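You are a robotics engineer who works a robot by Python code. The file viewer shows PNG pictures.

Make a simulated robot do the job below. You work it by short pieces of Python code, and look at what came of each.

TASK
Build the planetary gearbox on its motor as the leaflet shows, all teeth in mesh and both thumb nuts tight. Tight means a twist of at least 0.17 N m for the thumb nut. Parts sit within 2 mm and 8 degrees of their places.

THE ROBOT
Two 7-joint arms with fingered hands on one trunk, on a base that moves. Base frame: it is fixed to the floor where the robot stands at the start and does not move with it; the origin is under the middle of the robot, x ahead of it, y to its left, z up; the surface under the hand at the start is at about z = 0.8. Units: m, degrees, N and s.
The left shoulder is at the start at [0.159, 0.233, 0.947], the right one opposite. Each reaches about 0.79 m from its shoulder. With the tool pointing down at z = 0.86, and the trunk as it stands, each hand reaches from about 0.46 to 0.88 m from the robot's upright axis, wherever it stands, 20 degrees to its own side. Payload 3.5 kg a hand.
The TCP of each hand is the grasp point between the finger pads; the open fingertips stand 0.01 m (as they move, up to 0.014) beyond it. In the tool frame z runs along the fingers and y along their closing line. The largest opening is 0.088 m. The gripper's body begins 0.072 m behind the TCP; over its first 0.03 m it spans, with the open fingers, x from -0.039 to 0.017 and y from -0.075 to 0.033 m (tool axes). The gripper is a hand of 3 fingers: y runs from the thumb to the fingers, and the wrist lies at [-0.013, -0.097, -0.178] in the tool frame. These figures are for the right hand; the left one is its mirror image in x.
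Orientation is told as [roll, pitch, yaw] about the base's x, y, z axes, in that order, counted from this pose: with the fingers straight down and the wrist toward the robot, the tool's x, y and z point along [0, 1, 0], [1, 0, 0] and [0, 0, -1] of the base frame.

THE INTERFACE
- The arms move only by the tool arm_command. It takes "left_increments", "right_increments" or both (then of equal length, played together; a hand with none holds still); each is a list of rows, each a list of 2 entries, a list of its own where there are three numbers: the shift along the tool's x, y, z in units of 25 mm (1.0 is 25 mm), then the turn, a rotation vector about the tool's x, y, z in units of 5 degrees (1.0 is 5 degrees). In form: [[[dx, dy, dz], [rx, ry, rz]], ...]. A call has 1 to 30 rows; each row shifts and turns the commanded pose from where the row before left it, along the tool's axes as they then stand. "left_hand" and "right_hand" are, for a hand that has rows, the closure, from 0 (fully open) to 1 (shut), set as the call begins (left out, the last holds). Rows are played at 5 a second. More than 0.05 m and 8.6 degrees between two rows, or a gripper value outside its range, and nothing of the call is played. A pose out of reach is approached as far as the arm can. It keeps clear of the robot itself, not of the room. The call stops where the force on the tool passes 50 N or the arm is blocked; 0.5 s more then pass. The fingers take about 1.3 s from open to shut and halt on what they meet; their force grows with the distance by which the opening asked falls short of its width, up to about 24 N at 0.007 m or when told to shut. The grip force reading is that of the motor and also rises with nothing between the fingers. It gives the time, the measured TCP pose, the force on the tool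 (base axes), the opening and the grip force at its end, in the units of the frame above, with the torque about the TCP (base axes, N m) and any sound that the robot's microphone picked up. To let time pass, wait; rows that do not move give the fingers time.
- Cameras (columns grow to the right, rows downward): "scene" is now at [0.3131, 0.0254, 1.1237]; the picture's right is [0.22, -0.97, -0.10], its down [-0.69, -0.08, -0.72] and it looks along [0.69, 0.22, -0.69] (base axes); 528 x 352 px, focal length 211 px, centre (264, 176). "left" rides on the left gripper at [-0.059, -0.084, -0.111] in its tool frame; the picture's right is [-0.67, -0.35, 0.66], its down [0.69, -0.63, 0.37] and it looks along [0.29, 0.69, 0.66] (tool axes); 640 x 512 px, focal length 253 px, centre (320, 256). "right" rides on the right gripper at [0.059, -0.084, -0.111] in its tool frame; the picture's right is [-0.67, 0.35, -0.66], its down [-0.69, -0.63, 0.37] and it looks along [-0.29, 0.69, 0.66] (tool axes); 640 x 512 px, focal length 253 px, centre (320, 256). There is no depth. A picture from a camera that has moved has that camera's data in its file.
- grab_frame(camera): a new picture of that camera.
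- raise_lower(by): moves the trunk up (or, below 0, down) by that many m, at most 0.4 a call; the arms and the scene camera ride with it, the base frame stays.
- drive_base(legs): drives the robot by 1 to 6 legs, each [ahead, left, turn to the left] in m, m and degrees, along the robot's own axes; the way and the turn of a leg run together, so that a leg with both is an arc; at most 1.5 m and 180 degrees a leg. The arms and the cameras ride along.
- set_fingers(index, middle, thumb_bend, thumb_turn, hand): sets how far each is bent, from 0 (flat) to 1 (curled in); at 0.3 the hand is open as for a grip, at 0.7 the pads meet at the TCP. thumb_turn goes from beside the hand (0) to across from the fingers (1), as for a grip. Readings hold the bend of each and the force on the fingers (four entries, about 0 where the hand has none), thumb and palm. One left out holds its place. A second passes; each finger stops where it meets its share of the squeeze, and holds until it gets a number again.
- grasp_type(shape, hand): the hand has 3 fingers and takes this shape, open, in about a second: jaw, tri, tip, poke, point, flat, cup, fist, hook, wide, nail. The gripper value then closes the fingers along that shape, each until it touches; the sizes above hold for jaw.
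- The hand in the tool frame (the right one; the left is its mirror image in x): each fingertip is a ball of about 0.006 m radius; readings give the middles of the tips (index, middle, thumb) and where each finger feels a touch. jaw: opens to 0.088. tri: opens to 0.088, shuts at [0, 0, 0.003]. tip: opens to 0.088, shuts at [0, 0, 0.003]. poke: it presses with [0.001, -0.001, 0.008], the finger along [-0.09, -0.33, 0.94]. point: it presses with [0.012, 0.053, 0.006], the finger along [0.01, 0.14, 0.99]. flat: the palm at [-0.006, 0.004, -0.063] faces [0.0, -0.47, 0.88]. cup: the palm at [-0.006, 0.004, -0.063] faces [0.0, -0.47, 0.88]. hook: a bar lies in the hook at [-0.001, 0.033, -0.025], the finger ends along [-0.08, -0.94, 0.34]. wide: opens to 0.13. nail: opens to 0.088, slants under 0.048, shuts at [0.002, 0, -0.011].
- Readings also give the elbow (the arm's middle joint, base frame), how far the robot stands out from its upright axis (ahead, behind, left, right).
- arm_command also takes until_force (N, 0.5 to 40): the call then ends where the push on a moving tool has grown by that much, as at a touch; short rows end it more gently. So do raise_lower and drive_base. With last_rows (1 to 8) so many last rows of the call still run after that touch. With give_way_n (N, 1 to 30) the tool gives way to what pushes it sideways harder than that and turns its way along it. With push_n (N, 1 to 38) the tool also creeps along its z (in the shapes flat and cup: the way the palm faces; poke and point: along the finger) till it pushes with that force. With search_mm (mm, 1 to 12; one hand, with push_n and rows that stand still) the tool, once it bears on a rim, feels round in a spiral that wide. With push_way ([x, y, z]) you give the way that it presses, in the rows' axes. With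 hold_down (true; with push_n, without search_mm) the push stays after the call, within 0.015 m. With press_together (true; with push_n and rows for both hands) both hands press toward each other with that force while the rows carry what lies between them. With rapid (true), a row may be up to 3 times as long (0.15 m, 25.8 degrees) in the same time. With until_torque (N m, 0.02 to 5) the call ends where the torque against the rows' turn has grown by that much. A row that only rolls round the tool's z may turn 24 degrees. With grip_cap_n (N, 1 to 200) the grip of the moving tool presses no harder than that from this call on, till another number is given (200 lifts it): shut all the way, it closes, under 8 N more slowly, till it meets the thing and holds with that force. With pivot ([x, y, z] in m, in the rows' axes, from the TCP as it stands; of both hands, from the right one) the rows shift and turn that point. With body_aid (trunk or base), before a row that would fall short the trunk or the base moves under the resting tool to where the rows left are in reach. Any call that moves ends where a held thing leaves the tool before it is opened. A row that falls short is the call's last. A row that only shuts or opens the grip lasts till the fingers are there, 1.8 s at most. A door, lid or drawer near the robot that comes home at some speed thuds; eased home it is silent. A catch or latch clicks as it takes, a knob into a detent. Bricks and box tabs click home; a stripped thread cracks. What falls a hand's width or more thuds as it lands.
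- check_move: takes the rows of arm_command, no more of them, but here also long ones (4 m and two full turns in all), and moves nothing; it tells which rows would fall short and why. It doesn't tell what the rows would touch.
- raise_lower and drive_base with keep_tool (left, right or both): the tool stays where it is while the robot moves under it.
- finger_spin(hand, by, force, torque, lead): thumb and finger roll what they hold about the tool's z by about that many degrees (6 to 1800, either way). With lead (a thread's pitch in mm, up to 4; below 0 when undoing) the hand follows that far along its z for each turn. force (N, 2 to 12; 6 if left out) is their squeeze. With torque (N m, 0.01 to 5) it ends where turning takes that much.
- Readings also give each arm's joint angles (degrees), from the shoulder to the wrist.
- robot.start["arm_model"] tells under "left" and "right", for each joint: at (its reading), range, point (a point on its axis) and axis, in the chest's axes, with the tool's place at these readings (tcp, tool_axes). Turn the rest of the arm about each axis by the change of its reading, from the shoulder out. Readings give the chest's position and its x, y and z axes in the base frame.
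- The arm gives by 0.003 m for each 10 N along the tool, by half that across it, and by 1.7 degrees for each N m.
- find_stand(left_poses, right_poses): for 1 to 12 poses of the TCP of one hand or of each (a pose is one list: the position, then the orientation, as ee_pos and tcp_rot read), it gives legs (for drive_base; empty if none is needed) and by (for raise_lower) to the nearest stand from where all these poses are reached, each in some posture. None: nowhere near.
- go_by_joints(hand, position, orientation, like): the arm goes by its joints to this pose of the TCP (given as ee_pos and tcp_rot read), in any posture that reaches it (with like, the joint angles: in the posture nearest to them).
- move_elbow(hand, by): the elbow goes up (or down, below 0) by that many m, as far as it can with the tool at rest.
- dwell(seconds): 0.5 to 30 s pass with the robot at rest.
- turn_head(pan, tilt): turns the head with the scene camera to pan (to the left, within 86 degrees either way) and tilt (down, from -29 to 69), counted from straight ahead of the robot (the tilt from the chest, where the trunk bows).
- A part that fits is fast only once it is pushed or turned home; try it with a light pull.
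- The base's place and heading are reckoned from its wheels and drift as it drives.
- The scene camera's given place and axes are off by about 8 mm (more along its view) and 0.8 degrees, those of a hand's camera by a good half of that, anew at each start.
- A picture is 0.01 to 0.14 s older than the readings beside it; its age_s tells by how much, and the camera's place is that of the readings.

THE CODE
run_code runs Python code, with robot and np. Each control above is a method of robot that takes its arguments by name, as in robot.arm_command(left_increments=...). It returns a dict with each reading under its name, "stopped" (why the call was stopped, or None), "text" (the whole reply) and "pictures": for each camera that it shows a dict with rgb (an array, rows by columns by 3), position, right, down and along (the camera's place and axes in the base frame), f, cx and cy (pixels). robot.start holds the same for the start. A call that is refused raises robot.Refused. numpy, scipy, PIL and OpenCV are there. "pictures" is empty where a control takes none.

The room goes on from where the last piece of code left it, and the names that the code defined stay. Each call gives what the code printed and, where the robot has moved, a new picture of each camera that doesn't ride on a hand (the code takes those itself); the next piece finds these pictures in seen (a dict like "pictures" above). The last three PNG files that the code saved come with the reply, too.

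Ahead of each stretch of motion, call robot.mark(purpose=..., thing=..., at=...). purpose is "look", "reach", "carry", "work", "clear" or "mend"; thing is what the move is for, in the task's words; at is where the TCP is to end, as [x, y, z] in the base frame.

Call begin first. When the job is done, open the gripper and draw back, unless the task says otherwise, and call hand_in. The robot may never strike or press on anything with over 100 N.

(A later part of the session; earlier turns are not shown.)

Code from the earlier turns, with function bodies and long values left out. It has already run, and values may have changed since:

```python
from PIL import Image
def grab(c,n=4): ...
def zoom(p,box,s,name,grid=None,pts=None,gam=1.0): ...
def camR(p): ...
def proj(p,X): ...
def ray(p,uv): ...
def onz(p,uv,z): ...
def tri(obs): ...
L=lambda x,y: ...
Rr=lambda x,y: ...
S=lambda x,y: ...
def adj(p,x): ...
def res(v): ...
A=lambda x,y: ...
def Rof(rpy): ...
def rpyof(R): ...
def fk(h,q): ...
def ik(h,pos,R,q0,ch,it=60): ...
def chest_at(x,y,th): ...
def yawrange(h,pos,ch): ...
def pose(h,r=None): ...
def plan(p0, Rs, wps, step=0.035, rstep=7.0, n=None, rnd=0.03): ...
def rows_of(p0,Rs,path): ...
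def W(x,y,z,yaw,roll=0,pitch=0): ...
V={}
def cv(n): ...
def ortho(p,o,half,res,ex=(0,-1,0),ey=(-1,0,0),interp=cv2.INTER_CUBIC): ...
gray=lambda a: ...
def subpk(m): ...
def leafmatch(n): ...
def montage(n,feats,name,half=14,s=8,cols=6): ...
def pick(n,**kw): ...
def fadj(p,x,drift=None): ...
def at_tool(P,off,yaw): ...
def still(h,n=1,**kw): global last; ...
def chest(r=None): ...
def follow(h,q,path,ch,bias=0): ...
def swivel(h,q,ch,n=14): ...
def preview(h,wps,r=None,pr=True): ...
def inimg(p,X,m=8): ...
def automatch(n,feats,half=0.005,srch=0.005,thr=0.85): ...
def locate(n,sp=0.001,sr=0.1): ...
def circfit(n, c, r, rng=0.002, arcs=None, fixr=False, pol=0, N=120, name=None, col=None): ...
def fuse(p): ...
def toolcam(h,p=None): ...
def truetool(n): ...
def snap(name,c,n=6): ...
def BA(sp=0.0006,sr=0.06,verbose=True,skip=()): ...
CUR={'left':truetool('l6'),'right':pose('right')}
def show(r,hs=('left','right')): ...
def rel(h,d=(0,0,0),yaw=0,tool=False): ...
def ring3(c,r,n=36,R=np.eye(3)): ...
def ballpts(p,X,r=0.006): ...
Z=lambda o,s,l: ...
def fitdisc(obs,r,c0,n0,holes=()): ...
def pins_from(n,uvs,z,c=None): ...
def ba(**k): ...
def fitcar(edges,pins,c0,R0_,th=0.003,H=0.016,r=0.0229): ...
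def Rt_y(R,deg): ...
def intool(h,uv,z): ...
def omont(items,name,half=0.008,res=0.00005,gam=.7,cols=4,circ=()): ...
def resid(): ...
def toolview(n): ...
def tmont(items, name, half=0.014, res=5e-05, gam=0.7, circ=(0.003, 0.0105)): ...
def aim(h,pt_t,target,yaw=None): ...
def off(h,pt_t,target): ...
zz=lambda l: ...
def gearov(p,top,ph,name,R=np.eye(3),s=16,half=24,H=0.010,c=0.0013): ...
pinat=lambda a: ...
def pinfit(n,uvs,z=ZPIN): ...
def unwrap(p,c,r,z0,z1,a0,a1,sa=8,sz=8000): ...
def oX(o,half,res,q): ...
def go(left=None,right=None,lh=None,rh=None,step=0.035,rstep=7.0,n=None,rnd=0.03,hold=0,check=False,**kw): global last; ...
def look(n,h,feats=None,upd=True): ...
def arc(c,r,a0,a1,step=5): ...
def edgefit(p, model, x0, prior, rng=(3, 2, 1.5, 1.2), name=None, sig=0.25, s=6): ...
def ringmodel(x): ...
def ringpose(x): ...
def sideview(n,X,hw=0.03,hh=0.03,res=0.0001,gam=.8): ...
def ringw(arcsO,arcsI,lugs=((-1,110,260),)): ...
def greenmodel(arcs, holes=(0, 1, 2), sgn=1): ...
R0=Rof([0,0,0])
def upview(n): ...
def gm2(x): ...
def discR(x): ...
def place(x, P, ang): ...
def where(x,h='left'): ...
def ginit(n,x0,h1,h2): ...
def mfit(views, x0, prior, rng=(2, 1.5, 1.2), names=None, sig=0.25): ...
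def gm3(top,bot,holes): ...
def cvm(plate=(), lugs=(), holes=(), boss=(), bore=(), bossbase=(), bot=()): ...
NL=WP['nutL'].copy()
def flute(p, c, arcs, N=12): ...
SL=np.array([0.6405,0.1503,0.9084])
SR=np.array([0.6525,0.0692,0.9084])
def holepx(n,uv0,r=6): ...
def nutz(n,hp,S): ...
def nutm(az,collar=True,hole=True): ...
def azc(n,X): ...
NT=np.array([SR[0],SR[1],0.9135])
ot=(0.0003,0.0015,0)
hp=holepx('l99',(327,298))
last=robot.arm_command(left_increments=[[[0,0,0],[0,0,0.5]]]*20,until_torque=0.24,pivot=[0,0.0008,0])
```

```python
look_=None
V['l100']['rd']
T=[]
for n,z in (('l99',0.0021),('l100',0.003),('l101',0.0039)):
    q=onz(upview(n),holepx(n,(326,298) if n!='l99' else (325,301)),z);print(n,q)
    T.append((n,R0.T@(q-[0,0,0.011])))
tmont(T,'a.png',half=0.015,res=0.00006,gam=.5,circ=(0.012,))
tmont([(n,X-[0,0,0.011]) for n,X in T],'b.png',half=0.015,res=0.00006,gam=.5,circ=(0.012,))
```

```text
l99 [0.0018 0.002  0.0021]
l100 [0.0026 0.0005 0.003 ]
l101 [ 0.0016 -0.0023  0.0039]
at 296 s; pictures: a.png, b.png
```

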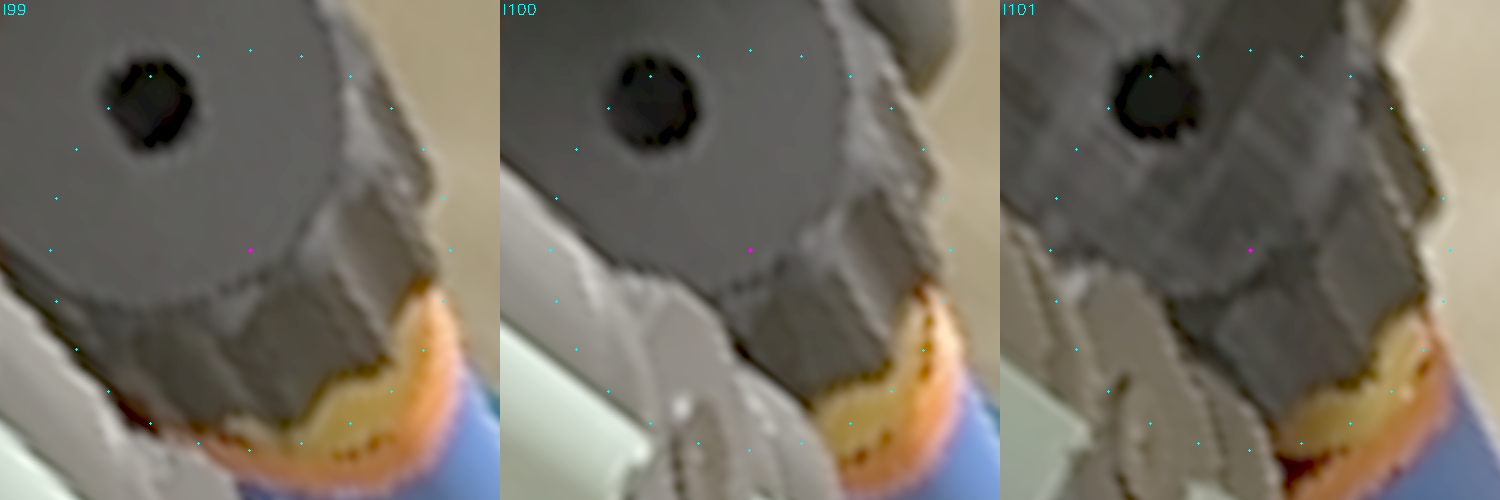

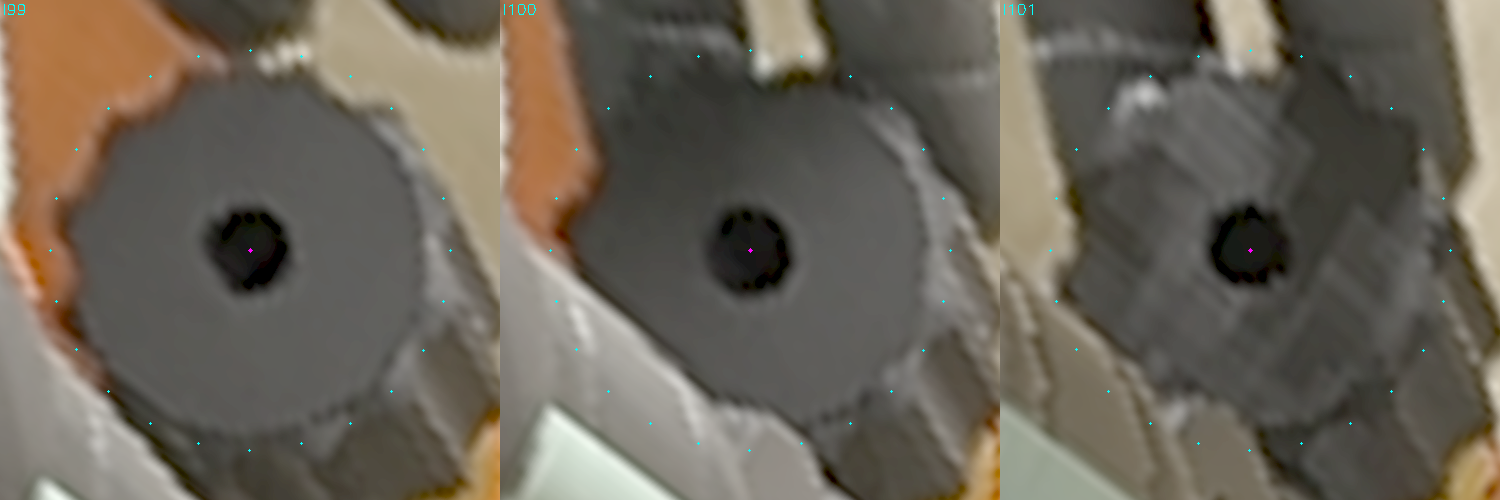

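```python
rows=[[[-0.04,0,0],[0,0,0]]]*2+[[[0,0,0],[0,0,0.5]]]*7+[[[0,0,0],[0,0,0]]]*2
last=robot.arm_command(left_increments=rows,left_hand=1.0,grip_cap_n=24,until_torque=0.12,pivot=[0,0.0005,0]);show(last,('left',))
CUR['left']=pose('left')
look('l102','left',feats=['nutL','puck'])
zoom(V['l102'],(300,260,400,360),10,'c.png',10,gam=.5)
q=onz(upview('l102'),holepx('l102',(326,298)),0.9165-CUR['left'][0][2]);print(q)
tmont([T[2],('l102',R0.T@(q-[0,0,0.011]))],'a.png',half=0.015,res=0.00006,gam=.5,circ=(0.012,))
```

```text
t 298.1 stopped: None
left [0.6509, 0.0728, 0.9125] [0.1, -0.1, -47.1] F [5.8, 7.1, 1.1] M [-0.04, -0.01, 0.2] w 0.0151 grip 24.4 [13.9, 11.1, 0.1, 0.0, 19.5, 0.0] tips [[-0.0074, 0.0157, 0.0026], [0.0087, 0.0101, 0.0015], [0.0003, -0.0137, 0.0015]] elbow z 1.0179
   left_mean force : [5.91, 5.78, -0.31]
   left_touch : [[-0.0071, 0.013, 0.0029], [0.0056, 0.008, 0.0025], [-0.0011, -0.0109, 0.0021]]
   right_mean force : [-0.05, -0.3, -0.34]
l102 n 10 dpos(base,mm) [ 0.28  0.03 -0.11] drot deg [-0.11 -0.01  0.03] sd [0.35 0.47 0.35] rms 0.39
l102 9 ['nutL'] 
 true [0.6518 0.0725 0.9123] [  0.07  -0.15 -47.09] minus CUR mm [ 0.95 -0.35 -0.18] [-0.03 -0.05  0.01]
[ 0.0027 -0.0022  0.0042]
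at 298 s; pictures: scene, l102.png, c.png, a.png
```

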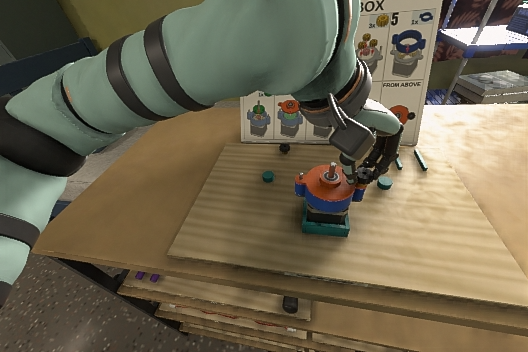

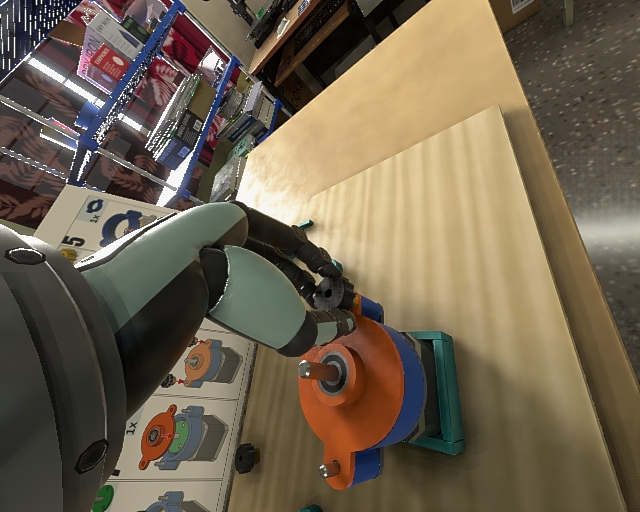

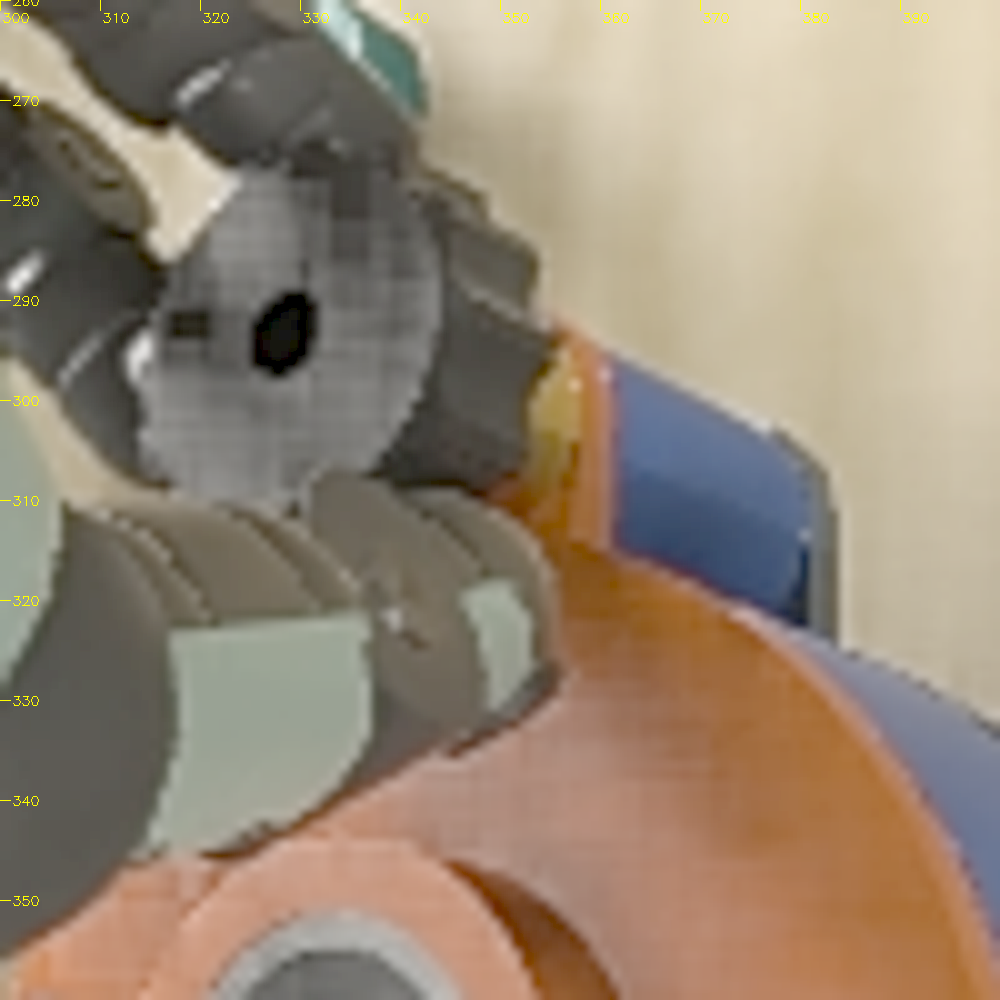

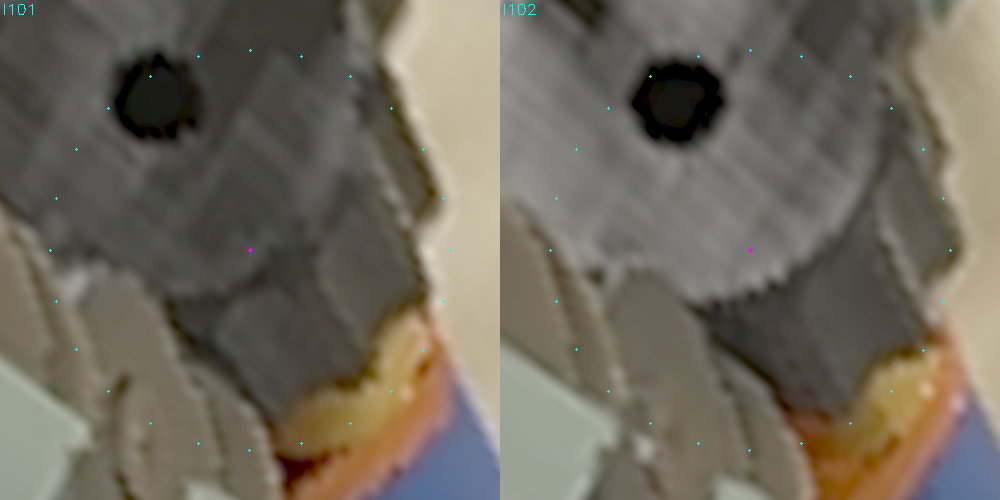

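```python
q=onz(upview('l102'),holepx('l102',(328,293)),0.9165-CUR['left'][0][2]);nw=onz(cv('l102'),holepx('l102',(328,293)),0.9165);print(q,nw)
still('left',1,left_hand=0.62)
look('l103','left',feats=['nutL','puck'])
hp=holepx('l103',(328,294));nw=onz(cv('l103'),hp,0.9165);print(hp,nw)
NT=np.array([nw[0],nw[1],0.9128]);ot=(0.0008,0.0015,0)
go(left=[at_tool(NT,ot,-25),at_tool(NT,ot,2)],rnd=0.0005,hold=2)
look('l104','left',feats=['nutL','puck'])
hp=holepx('l104',(325,298));print(hp,onz(cv('l104'),hp,0.9165),onz(upview('l104'),hp,0.9165-CUR['left'][0][2]))
zoom(V['l104'],(300,260,400,360),10,'c.png',10,gam=.5)
omont([(n,np.r_[onz(cv(n),holepx(n,u),0.9165)[:2],0.9055]) for n,u in (('l99',(325,301)),('l103',(328,294)),('l104',(325,298)))],'a.png',half=0.015,res=0.00006,gam=.5,circ=(0.012,))
```

```text
[ 0.0026 -0.0033  0.0042] [0.6512 0.0683 0.9165]
t 300.6 stopped: None
left [0.6532, 0.0742, 0.9135] [0.1, -0.1, -46.3] F [0.1, -0.6, -0.3] M [-0.02, 0.01, 0.0] w 0.0317 grip 0.1 [0.0, 0.0, 0.1, 0.0, 0.0, 0.0] tips [[-0.0076, 0.0233, 0.0039], [0.0069, 0.0234, 0.0029], [0.0003, -0.0245, 0.0027]] elbow z 1.0175
   left_mean force : [0.82, 0.8, -0.28]
   right_mean force : [0.01, -0.06, -0.11]
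l103 n 11 dpos(base,mm) [ 0.31  0.04 -0.46] drot deg [-0.07  0.04  0.07] sd [0.33 0.42 0.34] rms 0.39
l103 10 ['nutL'] 
 true [0.6531 0.074  0.9126] [  0.07  -0.09 -46.4 ] minus CUR mm [1.21 1.6  0.26] [-0.    0.06  0.69]
[329.317  293.0407] [0.652  0.0696 0.9165]
t 303.1 stopped: None
left [0.6472, 0.0652, 0.913] [0.1, 0.1, 0.9] F [-0.7, -0.3, 0.0] M [0.0, 0.0, 0.02] w 0.0316 grip 0.1 [0.0, 0.0, 0.0, 0.0, 0.0, 0.0] tips [[-0.0076, 0.0233, 0.0039], [0.0069, 0.0234, 0.0029], [0.0003, -0.0245, 0.0027]] elbow z 1.1007
   left_mean force : [-0.04, -0.24, -0.17]
   right_mean force : [0.25, -0.16, 0.38]
l104 n 46 dpos(base,mm) [ 0.05 -0.78 -0.49] drot deg [-0.02  0.03 -0.02] sd [0.36 0.32 0.32] rms 0.43
l104 45 ['puck'] 
 true [0.6473 0.0643 0.9122] [0.1  0.1  0.88] minus CUR mm [-3.28 -4.5  -0.61] [ 0.1   0.1  -1.12]
[319.5897 298.5922] [0.6515 0.0676 0.9165] [0.0042 0.0033 0.0043]
at 303 s; pictures: scene, l104.png, c.png, a.png
```

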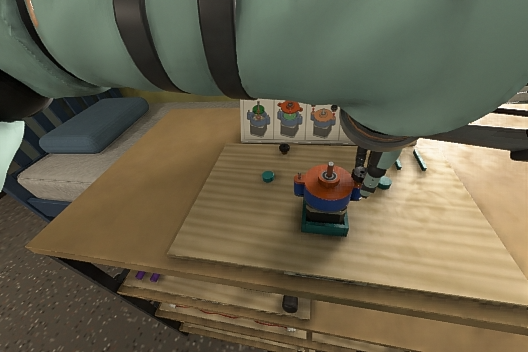

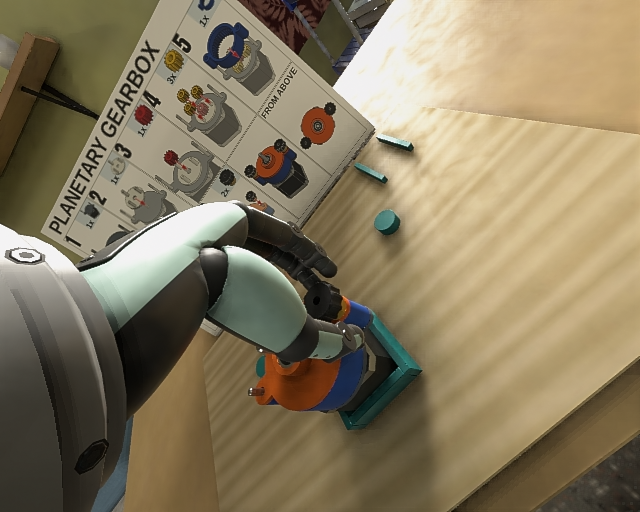

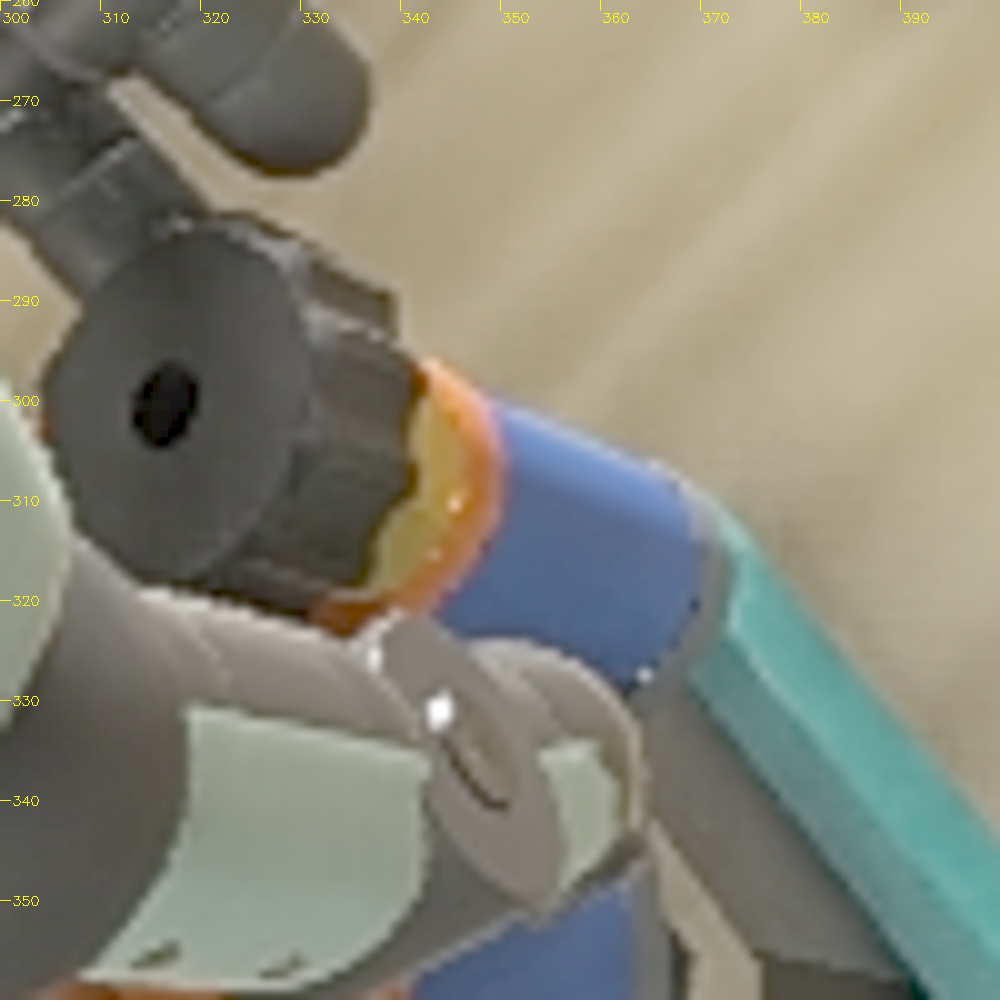

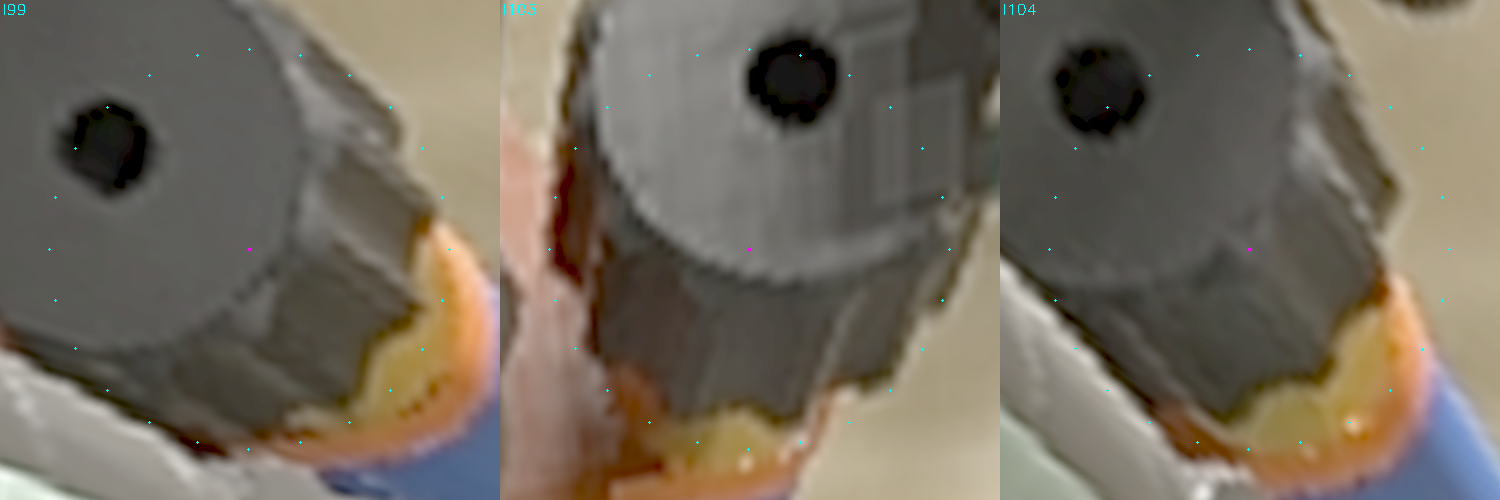

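```python
hp=holepx('l104',(316,300));nw=onz(cv('l104'),hp,0.9165);print(hp,nw)
NT=np.array([nw[0],nw[1],0.9128])
go(left=[at_tool(NT,ot,2)],step=0.004,hold=2)
look('l105','left',feats=['nutL','puck'])
def findhole(n,z,X):
    u=proj(cv(n),np.r_[X[:2],z]);u=holepx(n,u);return holepx(n,u)
hp=findhole('l105',0.9165,nw);print(hp,onz(cv('l105'),hp,0.9165),onz(upview('l105'),hp,0.9165-CUR['left'][0][2]))
```

```text
[316.5835 300.7471] [0.6519 0.0701 0.9165]
t 304.3 stopped: None
left [0.6496, 0.0695, 0.9139] [-0.3, 0.1, 2.0] F [0.0, -1.3, 0.1] M [0.0, -0.02, 0.01] w 0.0316 grip 0.1 [0.0, 0.0, 0.0, 0.0, 0.0, 0.1] tips [[-0.0076, 0.0233, 0.0039], [0.0069, 0.0234, 0.0029], [0.0003, -0.0245, 0.0027]] elbow z 1.0998
   left_mean force : [0.37, -0.34, 0.19]
   right_mean force : [0.25, 0.07, -0.22]
l105 n 47 dpos(base,mm) [ 0.58 -1.79 -0.14] drot deg [-0.03  0.   -0.  ] sd [0.34 0.37 0.3 ] rms 0.42
l105 46 ['puck'] 
 true [0.6502 0.0686 0.9134] [-0.24  0.16  1.92] minus CUR mm [-0.19 -0.59  0.6 ] [-0.24  0.16 -0.08]
[324.3744 299.8663] [0.6522 0.0702 0.9165] [0.0021 0.0015 0.0031]
at 304 s; pictures: scene, l105.png
```

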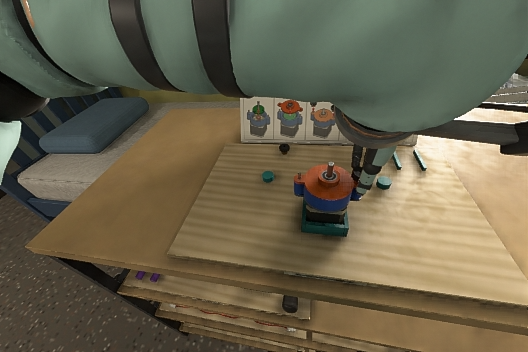

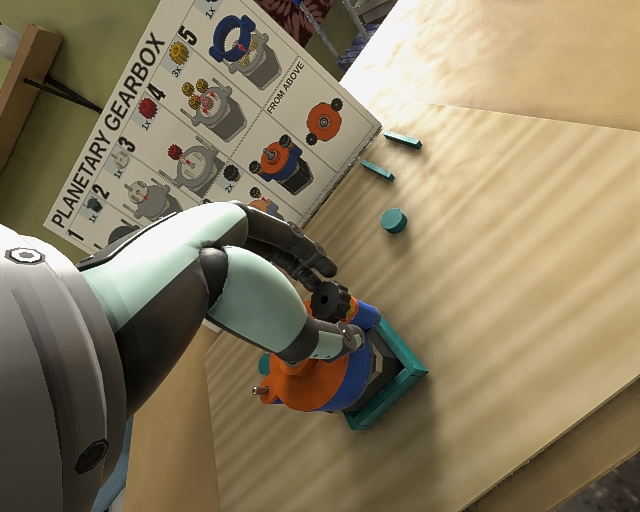

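```python
still('left',1,left_hand=1.0,grip_cap_n=24)
last=robot.arm_command(left_increments=[[[0,0,0],[0,0,0.8]]]*10,until_torque=0.25);show(last,('left',))
CUR['left']=pose('left')
look('l106','left',feats=['nutL','puck'])
hp=findhole('l106',0.9165,nw);nw2=onz(cv('l106'),hp,0.9165);print(hp,nw2,onz(upview('l106'),hp,0.9165-CUR['left'][0][2]))
d=CUR['left'][0]-nw2;Ff=last['left_ft_force'];print('torque about nut',last['left_moment'][2]+d[0]*Ff[1]-d[1]*Ff[0])
zoom(V['l106'],(300,260,400,360),10,'c.png',10,gam=.5)
omont([(n,np.r_[onz(cv(n),findhole(n,0.9165,nw),0.9165)[:2],0.9055]) for n in ('l105','l106')],'a.png',half=0.015,res=0.00005,gam=.5,circ=(0.012,))
```

```text
t 305.4 stopped: None
left [0.6492, 0.0691, 0.9134] [-0.3, 0.1, 2.0] F [-1.6, -0.3, -0.2] M [0.0, -0.03, -0.01] w 0.0167 grip 23.7 [10.3, 9.8, 0.0, 0.0, 19.9, 0.0] tips [[-0.0082, 0.013, 0.0037], [0.0079, 0.0148, 0.0024], [-0.0005, -0.0146, 0.0029]] elbow z 1.0998
   left_mean force : [-0.21, -0.36, 0.44]
   left_touch : [[-0.0061, 0.0107, 0.0035], [0.006, 0.0122, 0.0028], [-0.0002, -0.0107, 0.0018]]
   right_mean force : [0.29, 0.0, 0.11]
t 309.3 stopped: stopped in row 9 (left hand): the torque grew by the amount asked; the commanded pose is now the measured one
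left [0.6491, 0.07, 0.9135] [0.0, 0.0, -28.7] F [-3.0, 0.2, 0.2] M [-0.04, 0.0, 0.25] w 0.0151 grip 24.4 [11.7, 13.3, 0.0, 0.0, 26.1, 0.0] tips [[-0.0059, 0.0135, 0.0024], [0.0084, 0.0135, 0.003], [0.0016, -0.0142, 0.0025]] elbow z 1.048
   left_touch : [[-0.0056, 0.0119, 0.0031], [0.0073, 0.0102, 0.0021], [0.0021, -0.012, 0.002]]
   stopped in row 9 (left hand) : the torque grew by the amount asked; the commanded pose is now the measured one
l106 n 24 dpos(base,mm) [ 0.15  0.31 -0.64] drot deg [-0.05  0.04 -0.01] sd [0.36 0.42 0.32] rms 0.69
l106 22 ['nutL', 'puck'] 
 true [0.6496 0.0701 0.9126] [  0.01  -0.   -28.76] minus CUR mm [ 0.48  0.14 -0.87] [ 0.01 -0.   -0.06]
[324.3419 298.892 ] [0.6517 0.0699 0.9165] [0.002  0.0008 0.0039]
torque about nut 0.2503683053614099
at 309 s; pictures: scene, l106.png, c.png, a.png
```

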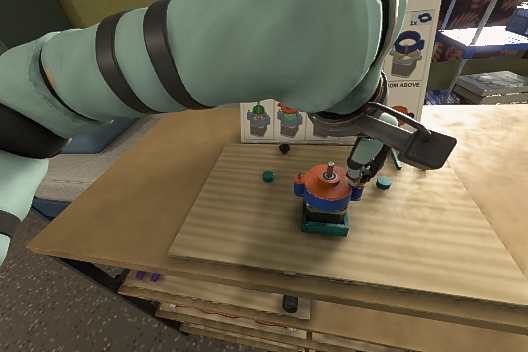

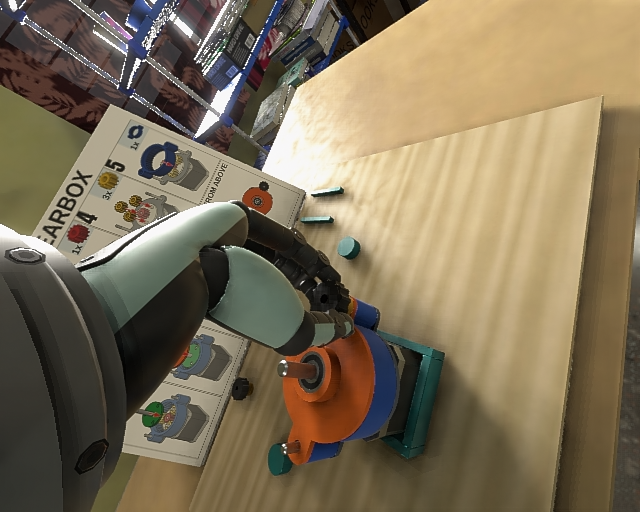

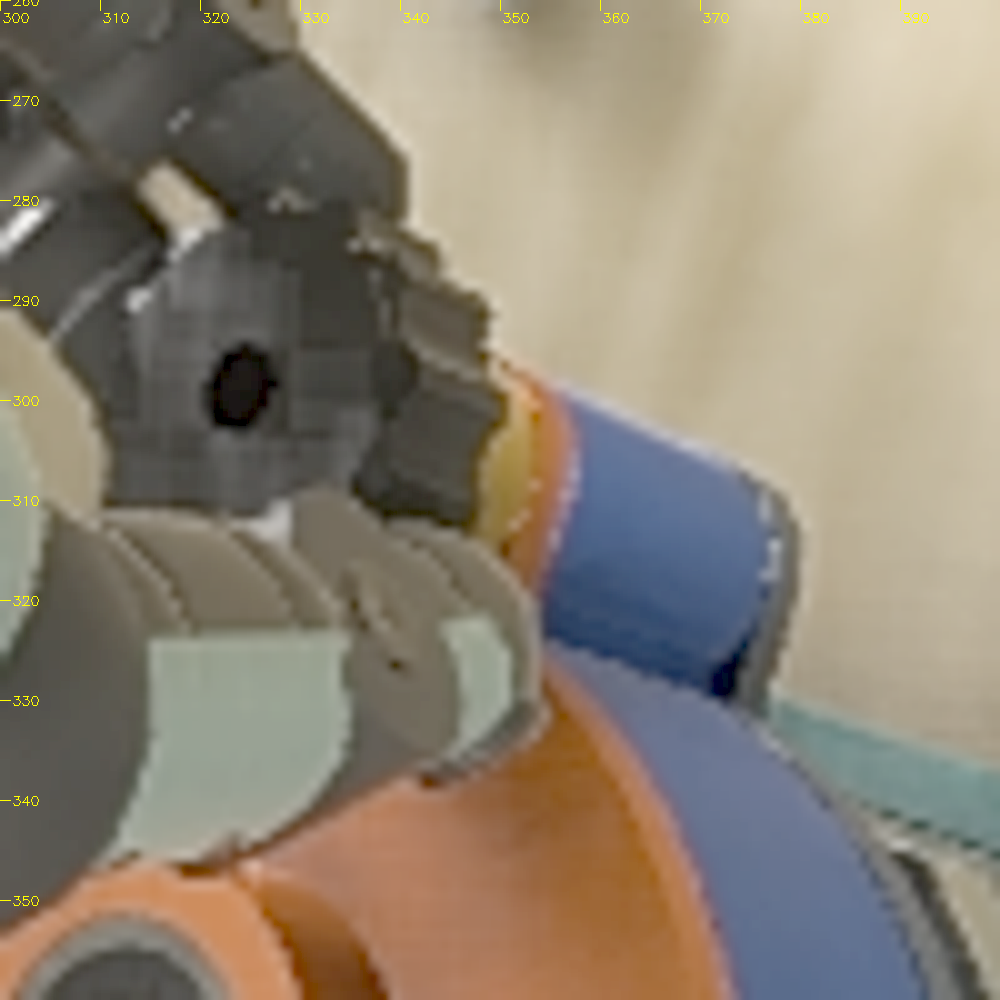

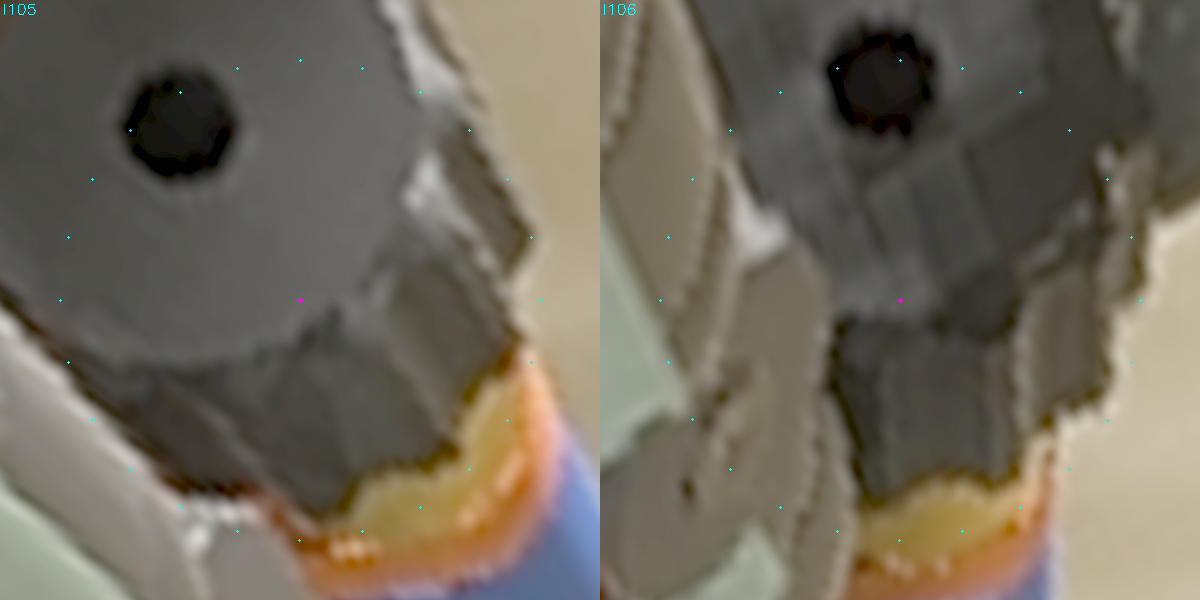

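```python
robot.mark(purpose='clear',thing='thumb nut',at=[0.665,0.075,0.955])
still('left',1,left_hand=0.6)
go(left=[rel('left',(0,0,0.02)),W(0.668,0.078,0.955,-22)],step=0.02,rnd=0.008)
look('l107','left',feats=['nutL','puck'])
robot.mark(purpose='reach',thing='thumb nut',at=[NL[0],NL[1],0.826])
last=robot.grasp_type(shape='tip',hand='left')
go(left=[W(0.73,0.14,0.955,-12),W(0.798,0.214,0.89,-2),W(NL[0],NL[1],0.862,-1.5),W(NL[0],NL[1],0.838,-1.5)],lh=0.55,rnd=0.02,step=0.03,hold=2)
look('l108','left',feats=['puck'])
zoom(V['l108'],(290,250,410,370),8,'a.png',10,gam=.5)
hp=findhole('l108',0.8291,NL);nL=onz(cv('l108'),hp,0.8291);q=onz(upview('l108'),hp,0.8291-CUR['left'][0][2]);print(hp,nL,q)
tmont([('l108',R0.T@q)],'b.png',half=0.016,res=0.00005,gam=.45,circ=(0.011,0.0123))
```

```text
t 310.8 stopped: None
left [0.6492, 0.071, 0.9137] [0.0, 0.0, -29.0] F [-0.6, -0.1, -0.2] M [-0.02, -0.04, 0.01] w 0.035 grip 0.0 [0.0, 0.0, 0.1, 0.1, 0.1, 0.0] tips [[-0.0067, 0.023, 0.004], [0.0077, 0.0237, 0.0033], [-0.0004, -0.0244, 0.0018]] elbow z 1.048
   left_mean force : [-0.9, 0.15, -0.21]
   right_mean force : [0.08, -0.05, 0.09]
t 312.3 stopped: None
left [0.6687, 0.0785, 0.9563] [-0.1, 0.0, -22.1] F [0.5, -0.3, -1.3] M [0.05, -0.04, 0.02] w 0.0345 grip 0.0 [0.1, 0.0, 0.0, 0.0, 0.0, 0.1] tips [[-0.0067, 0.023, 0.004], [0.0077, 0.0237, 0.0033], [0.0002, -0.024, 0.0039]] elbow z 1.0773
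l107 n 26 dpos(base,mm) [1.04 0.35 0.27] drot deg [-0.08 -0.07 -0.06] sd [0.38 0.48 0.26] rms 0.5
l107 24 ['nutL', 'puck'] 
 true [0.6688 0.0785 0.9565] [ -0.12  -0.01 -22.19] minus CUR mm [0.81 0.5  1.52] [-0.12 -0.01 -0.19]
t 316.1 stopped: None
left [0.807, 0.2225, 0.8367] [0.0, -0.2, -1.8] F [-0.1, 0.2, 0.3] M [-0.01, -0.02, 0.02] w 0.0392 grip 0.0 [0.0, 0.1, 0.0, 0.0, 0.0, 0.0] tips [[0.0002, 0.0253, 0.0034], [0.007, -0.0023, -0.0394], [-0.0003, -0.026, 0.0022]] elbow z 0.9901
   left_mean force : [0.45, -0.26, 0.05]
   right_mean force : [0.8, 0.06, -0.05]
l108 n 20 dpos(base,mm) [ 0.48 -0.09 -0.91] drot deg [-0.06  0.03  0.01] sd [0.2  0.19 0.17] rms 0.36
l108 20 [] 
 true [0.8071 0.2228 0.835 ] [-0.   -0.11 -1.83] minus CUR mm [-0.49  1.33 -2.99] [-0.   -0.11 -0.33]
[338.5517 302.4673] [0.8076 0.2213 0.8291] [ 0.0005 -0.0016 -0.0059]
at 316 s; pictures: scene, l108.png, a.png, b.png
```

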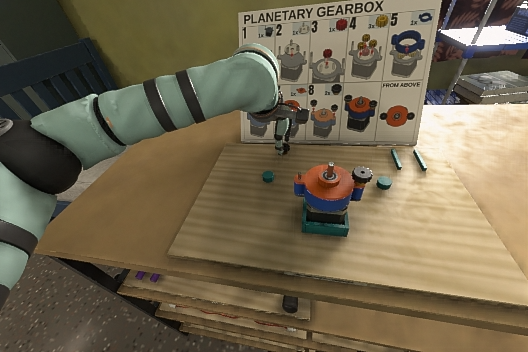

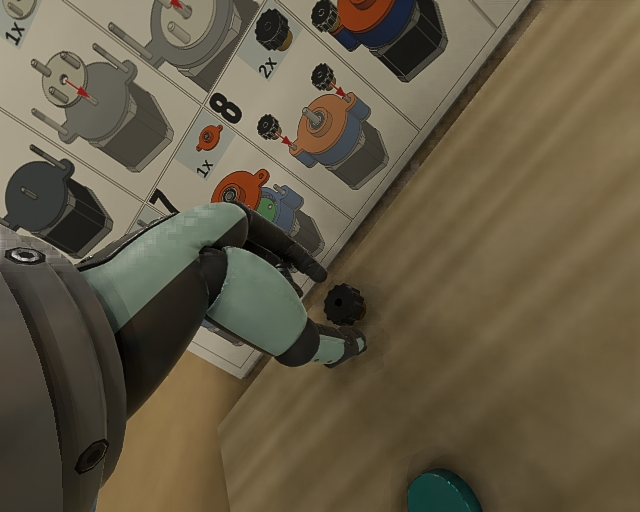

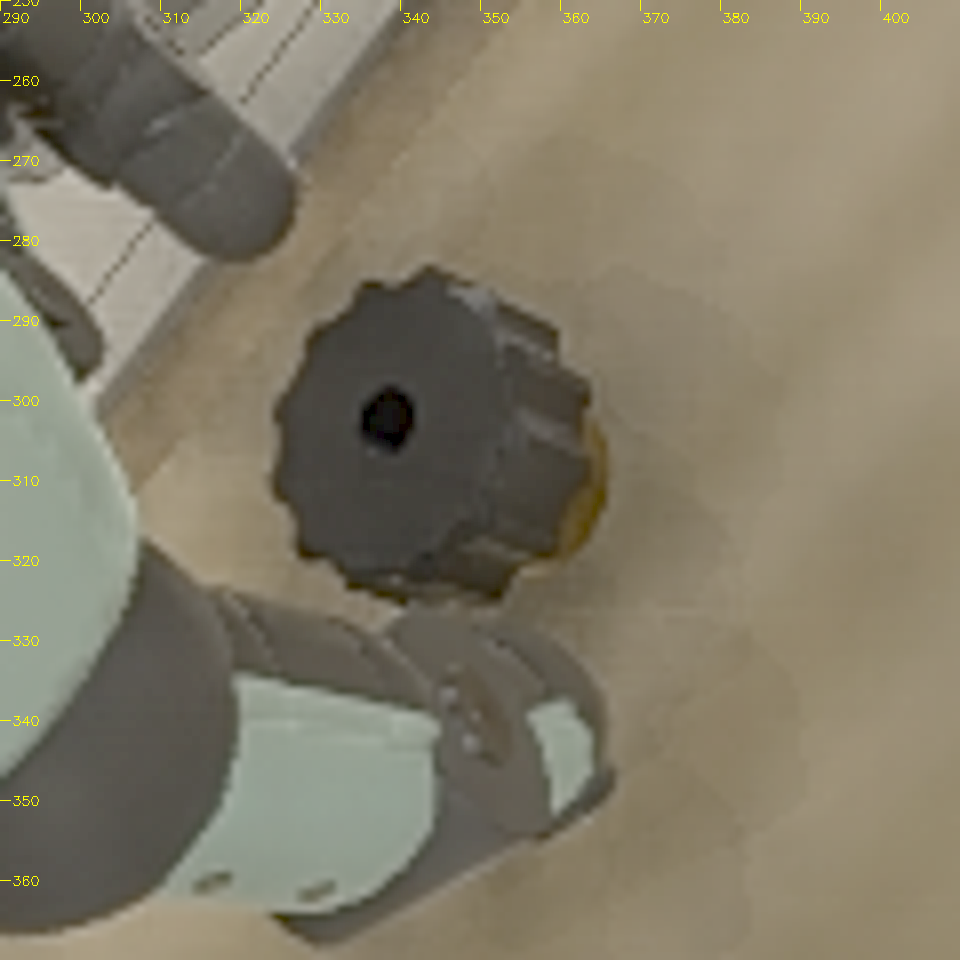

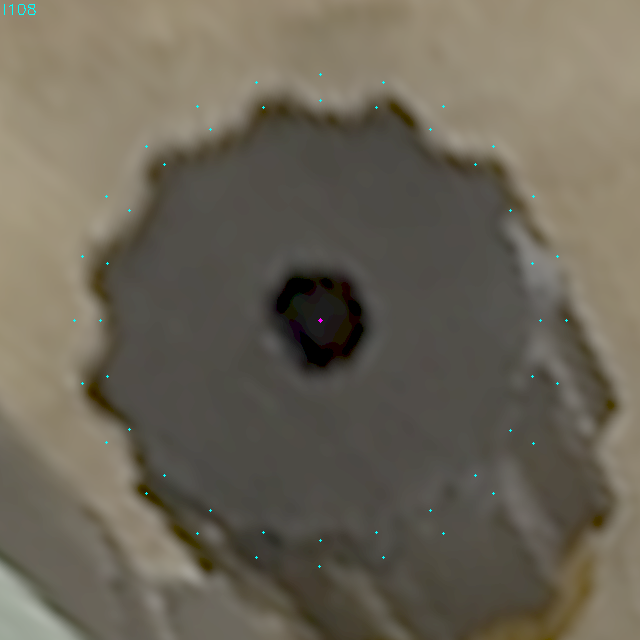

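```python
go(left=[at_tool([nL[0],nL[1],0.8266],(-0.0003,0.0015,0),-2.5)],step=0.005,hold=1)
look('l109','left',feats=['puck'])
hp=findhole('l109',0.8291,nL);q=onz(upview('l109'),hp,0.8291-CUR['left'][0][2]);print(hp,q);ztop=q[2]
if abs(q[1]+0.0003)<0.0015 and abs(q[0]-0.0015)<0.002:
    still('left',1,left_hand=1.0,grip_cap_n=6)
    snap('l110','left');zoom(V['l110'],(300,260,380,340),10,'a.png',10,gam=.45)
    if 0.012<last['left_width']<0.027:
        robot.mark(purpose='carry',thing='thumb nut',at=[SL[0],SL[1],0.92])
        p,R=CUR['left']
        go(left=[(p+[0,0,0.012],R),W(0.793,0.214,0.88,0)],step=0.015,rnd=0.008,hold=1)
        look('l111','left',feats=['puck']);zoom(V['l111'],(300,260,380,340),10,'b.png',10,gam=.45)
        Image.fromarray(np.hstack([np.array(Image.open(f)) for f in ('a.png','b.png')])).save('c.png')
```

```text
t 317.2 stopped: None
left [0.8057, 0.2209, 0.8279] [0.0, -0.1, -2.3] F [-0.2, 0.4, 0.8] M [-0.01, 0.01, 0.01] w 0.0392 grip 0.1 [0.0, 0.1, 0.1, 0.1, 0.0, 0.1] tips [[0.0002, 0.0253, 0.0034], [0.007, -0.0023, -0.0394], [-0.0003, -0.026, 0.0022]] elbow z 0.9911
l109 n 17 dpos(base,mm) [-0.02 -0.39 -0.25] drot deg [-0.04  0.    0.01] sd [0.2  0.19 0.17] rms 0.36
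l109 17 [] 
 true [0.8053 0.2204 0.8277] [-0.06 -0.07 -2.39] minus CUR mm [-0.83 -1.22  1.12] [-0.06 -0.07  0.11]
[326.6326 299.7825] [0.0023 0.001  0.0014]
t 318.5 stopped: None
left [0.8059, 0.2211, 0.8279] [0.0, -0.1, -2.2] F [-0.6, 0.4, -0.6] M [-0.02, -0.03, -0.01] w 0.0213 grip 6.1 [4.5, 0.0, 0.0, 0.1, 4.6, 0.1] tips [[-0.0001, 0.0145, 0.0031], [0.0069, -0.0033, -0.0423], [-0.0001, -0.0178, 0.0025]] elbow z 0.9911
   left_mean force : [0.07, -0.05, 0.18]
   left_touch : [[-0.0005, 0.0116, 0.0034], None, [-0.0013, -0.0129, 0.0013]]
   right_mean force : [-0.14, -0.17, -0.09]
t 320.1 stopped: None
left [0.7954, 0.2144, 0.8822] [0.0, 0.0, 0.0] F [-0.2, -0.7, -0.2] M [0.01, 0.01, 0.01] w 0.0206 grip 6.2 [5.7, 0.0, 0.0, 0.0, 5.6, 0.1] tips [[-0.0001, 0.0145, 0.0031], [0.0071, -0.0021, -0.0487], [-0.0001, -0.0178, 0.0025]] elbow z 1.0232
   left_touch : [[-0.0001, 0.0107, 0.0032], None, [0.0002, -0.0125, 0.0015]]
l111 n 34 dpos(base,mm) [ 0.15 -0.06 -0.28] drot deg [-0.11 -0.02  0.09] sd [0.19 0.19 0.16] rms 0.37
l111 34 [] 
 true [0.7948 0.214  0.8818] [ 0.11 -0.02 -0.05] minus CUR mm [ 1.85 -0.02  1.82] [ 0.11 -0.02 -0.05]
at 320 s; pictures: scene, l111.png, b.png, c.png
```

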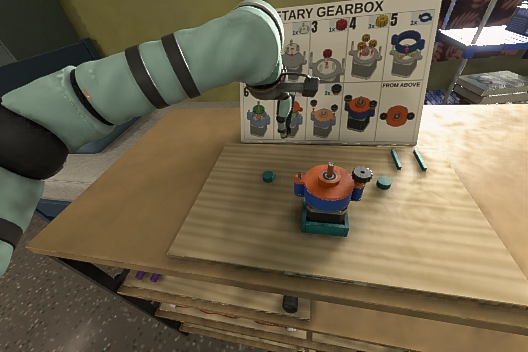

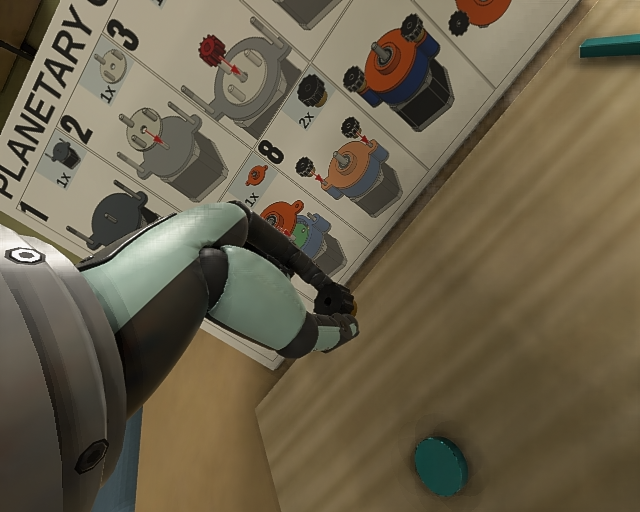

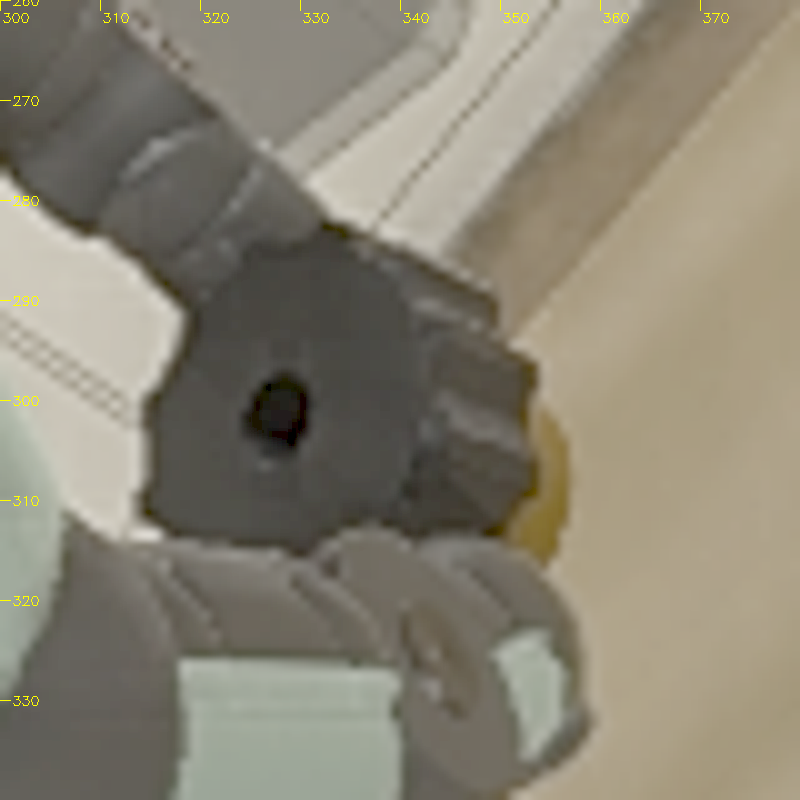

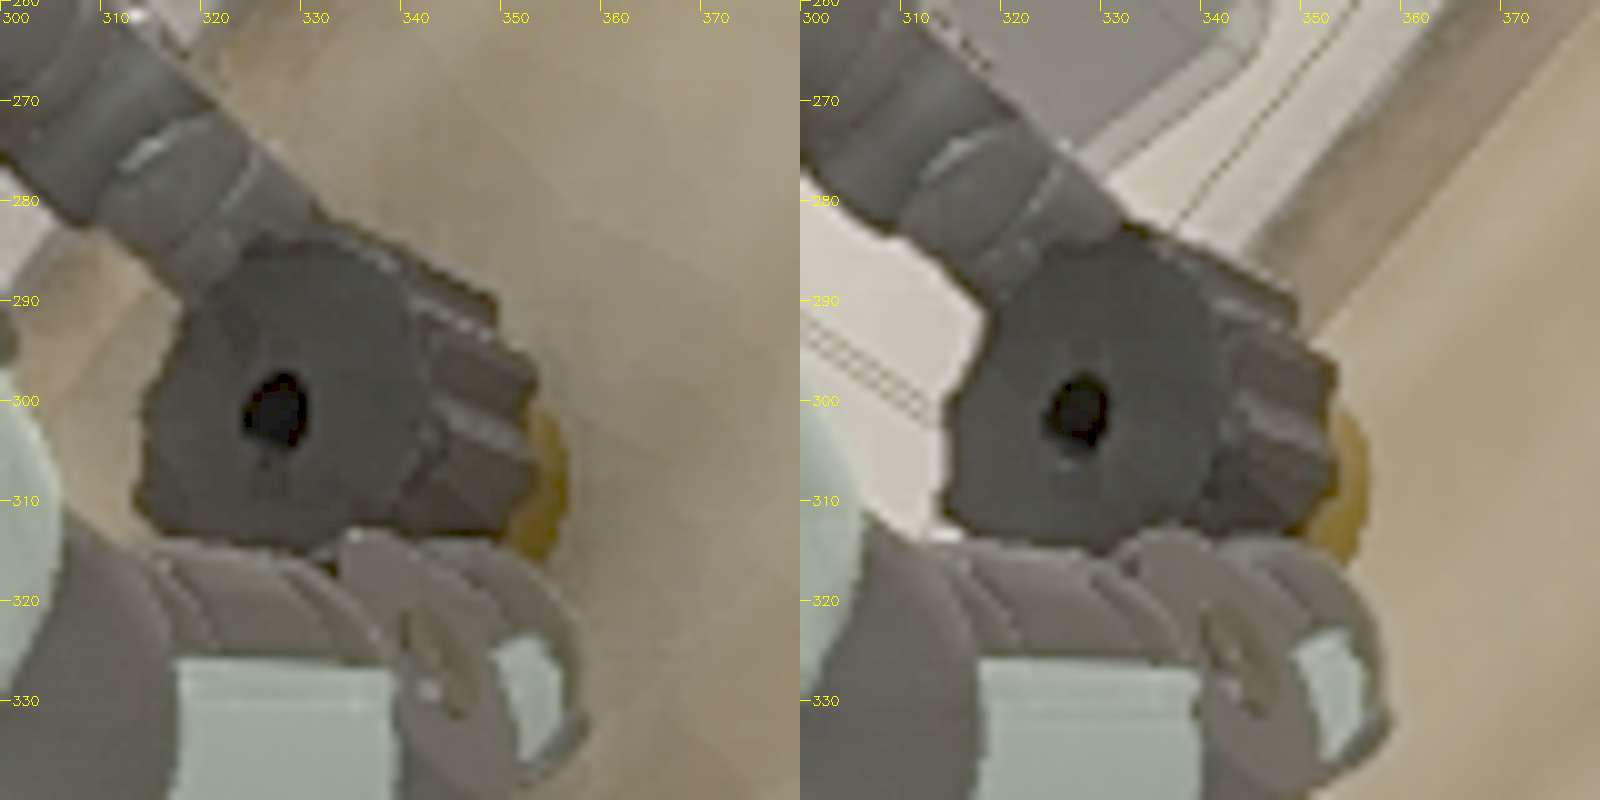

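```python
omont([(n,SL) for n in ('l89','l105','l106','l107')],'a.png',half=0.008,res=0.00004,gam=.8,circ=(0.0025,))
print(onz(cv('l107'),findhole('l107',0.9165,nw),0.9165))
snap('s111','scene');zoom(V['s111'],(285,150,385,240),9,'c.png',10,gam=.6)
```

```text
[0.6521 0.0698 0.9165]
at 320 s; pictures: a.png, s111.png, c.png
```

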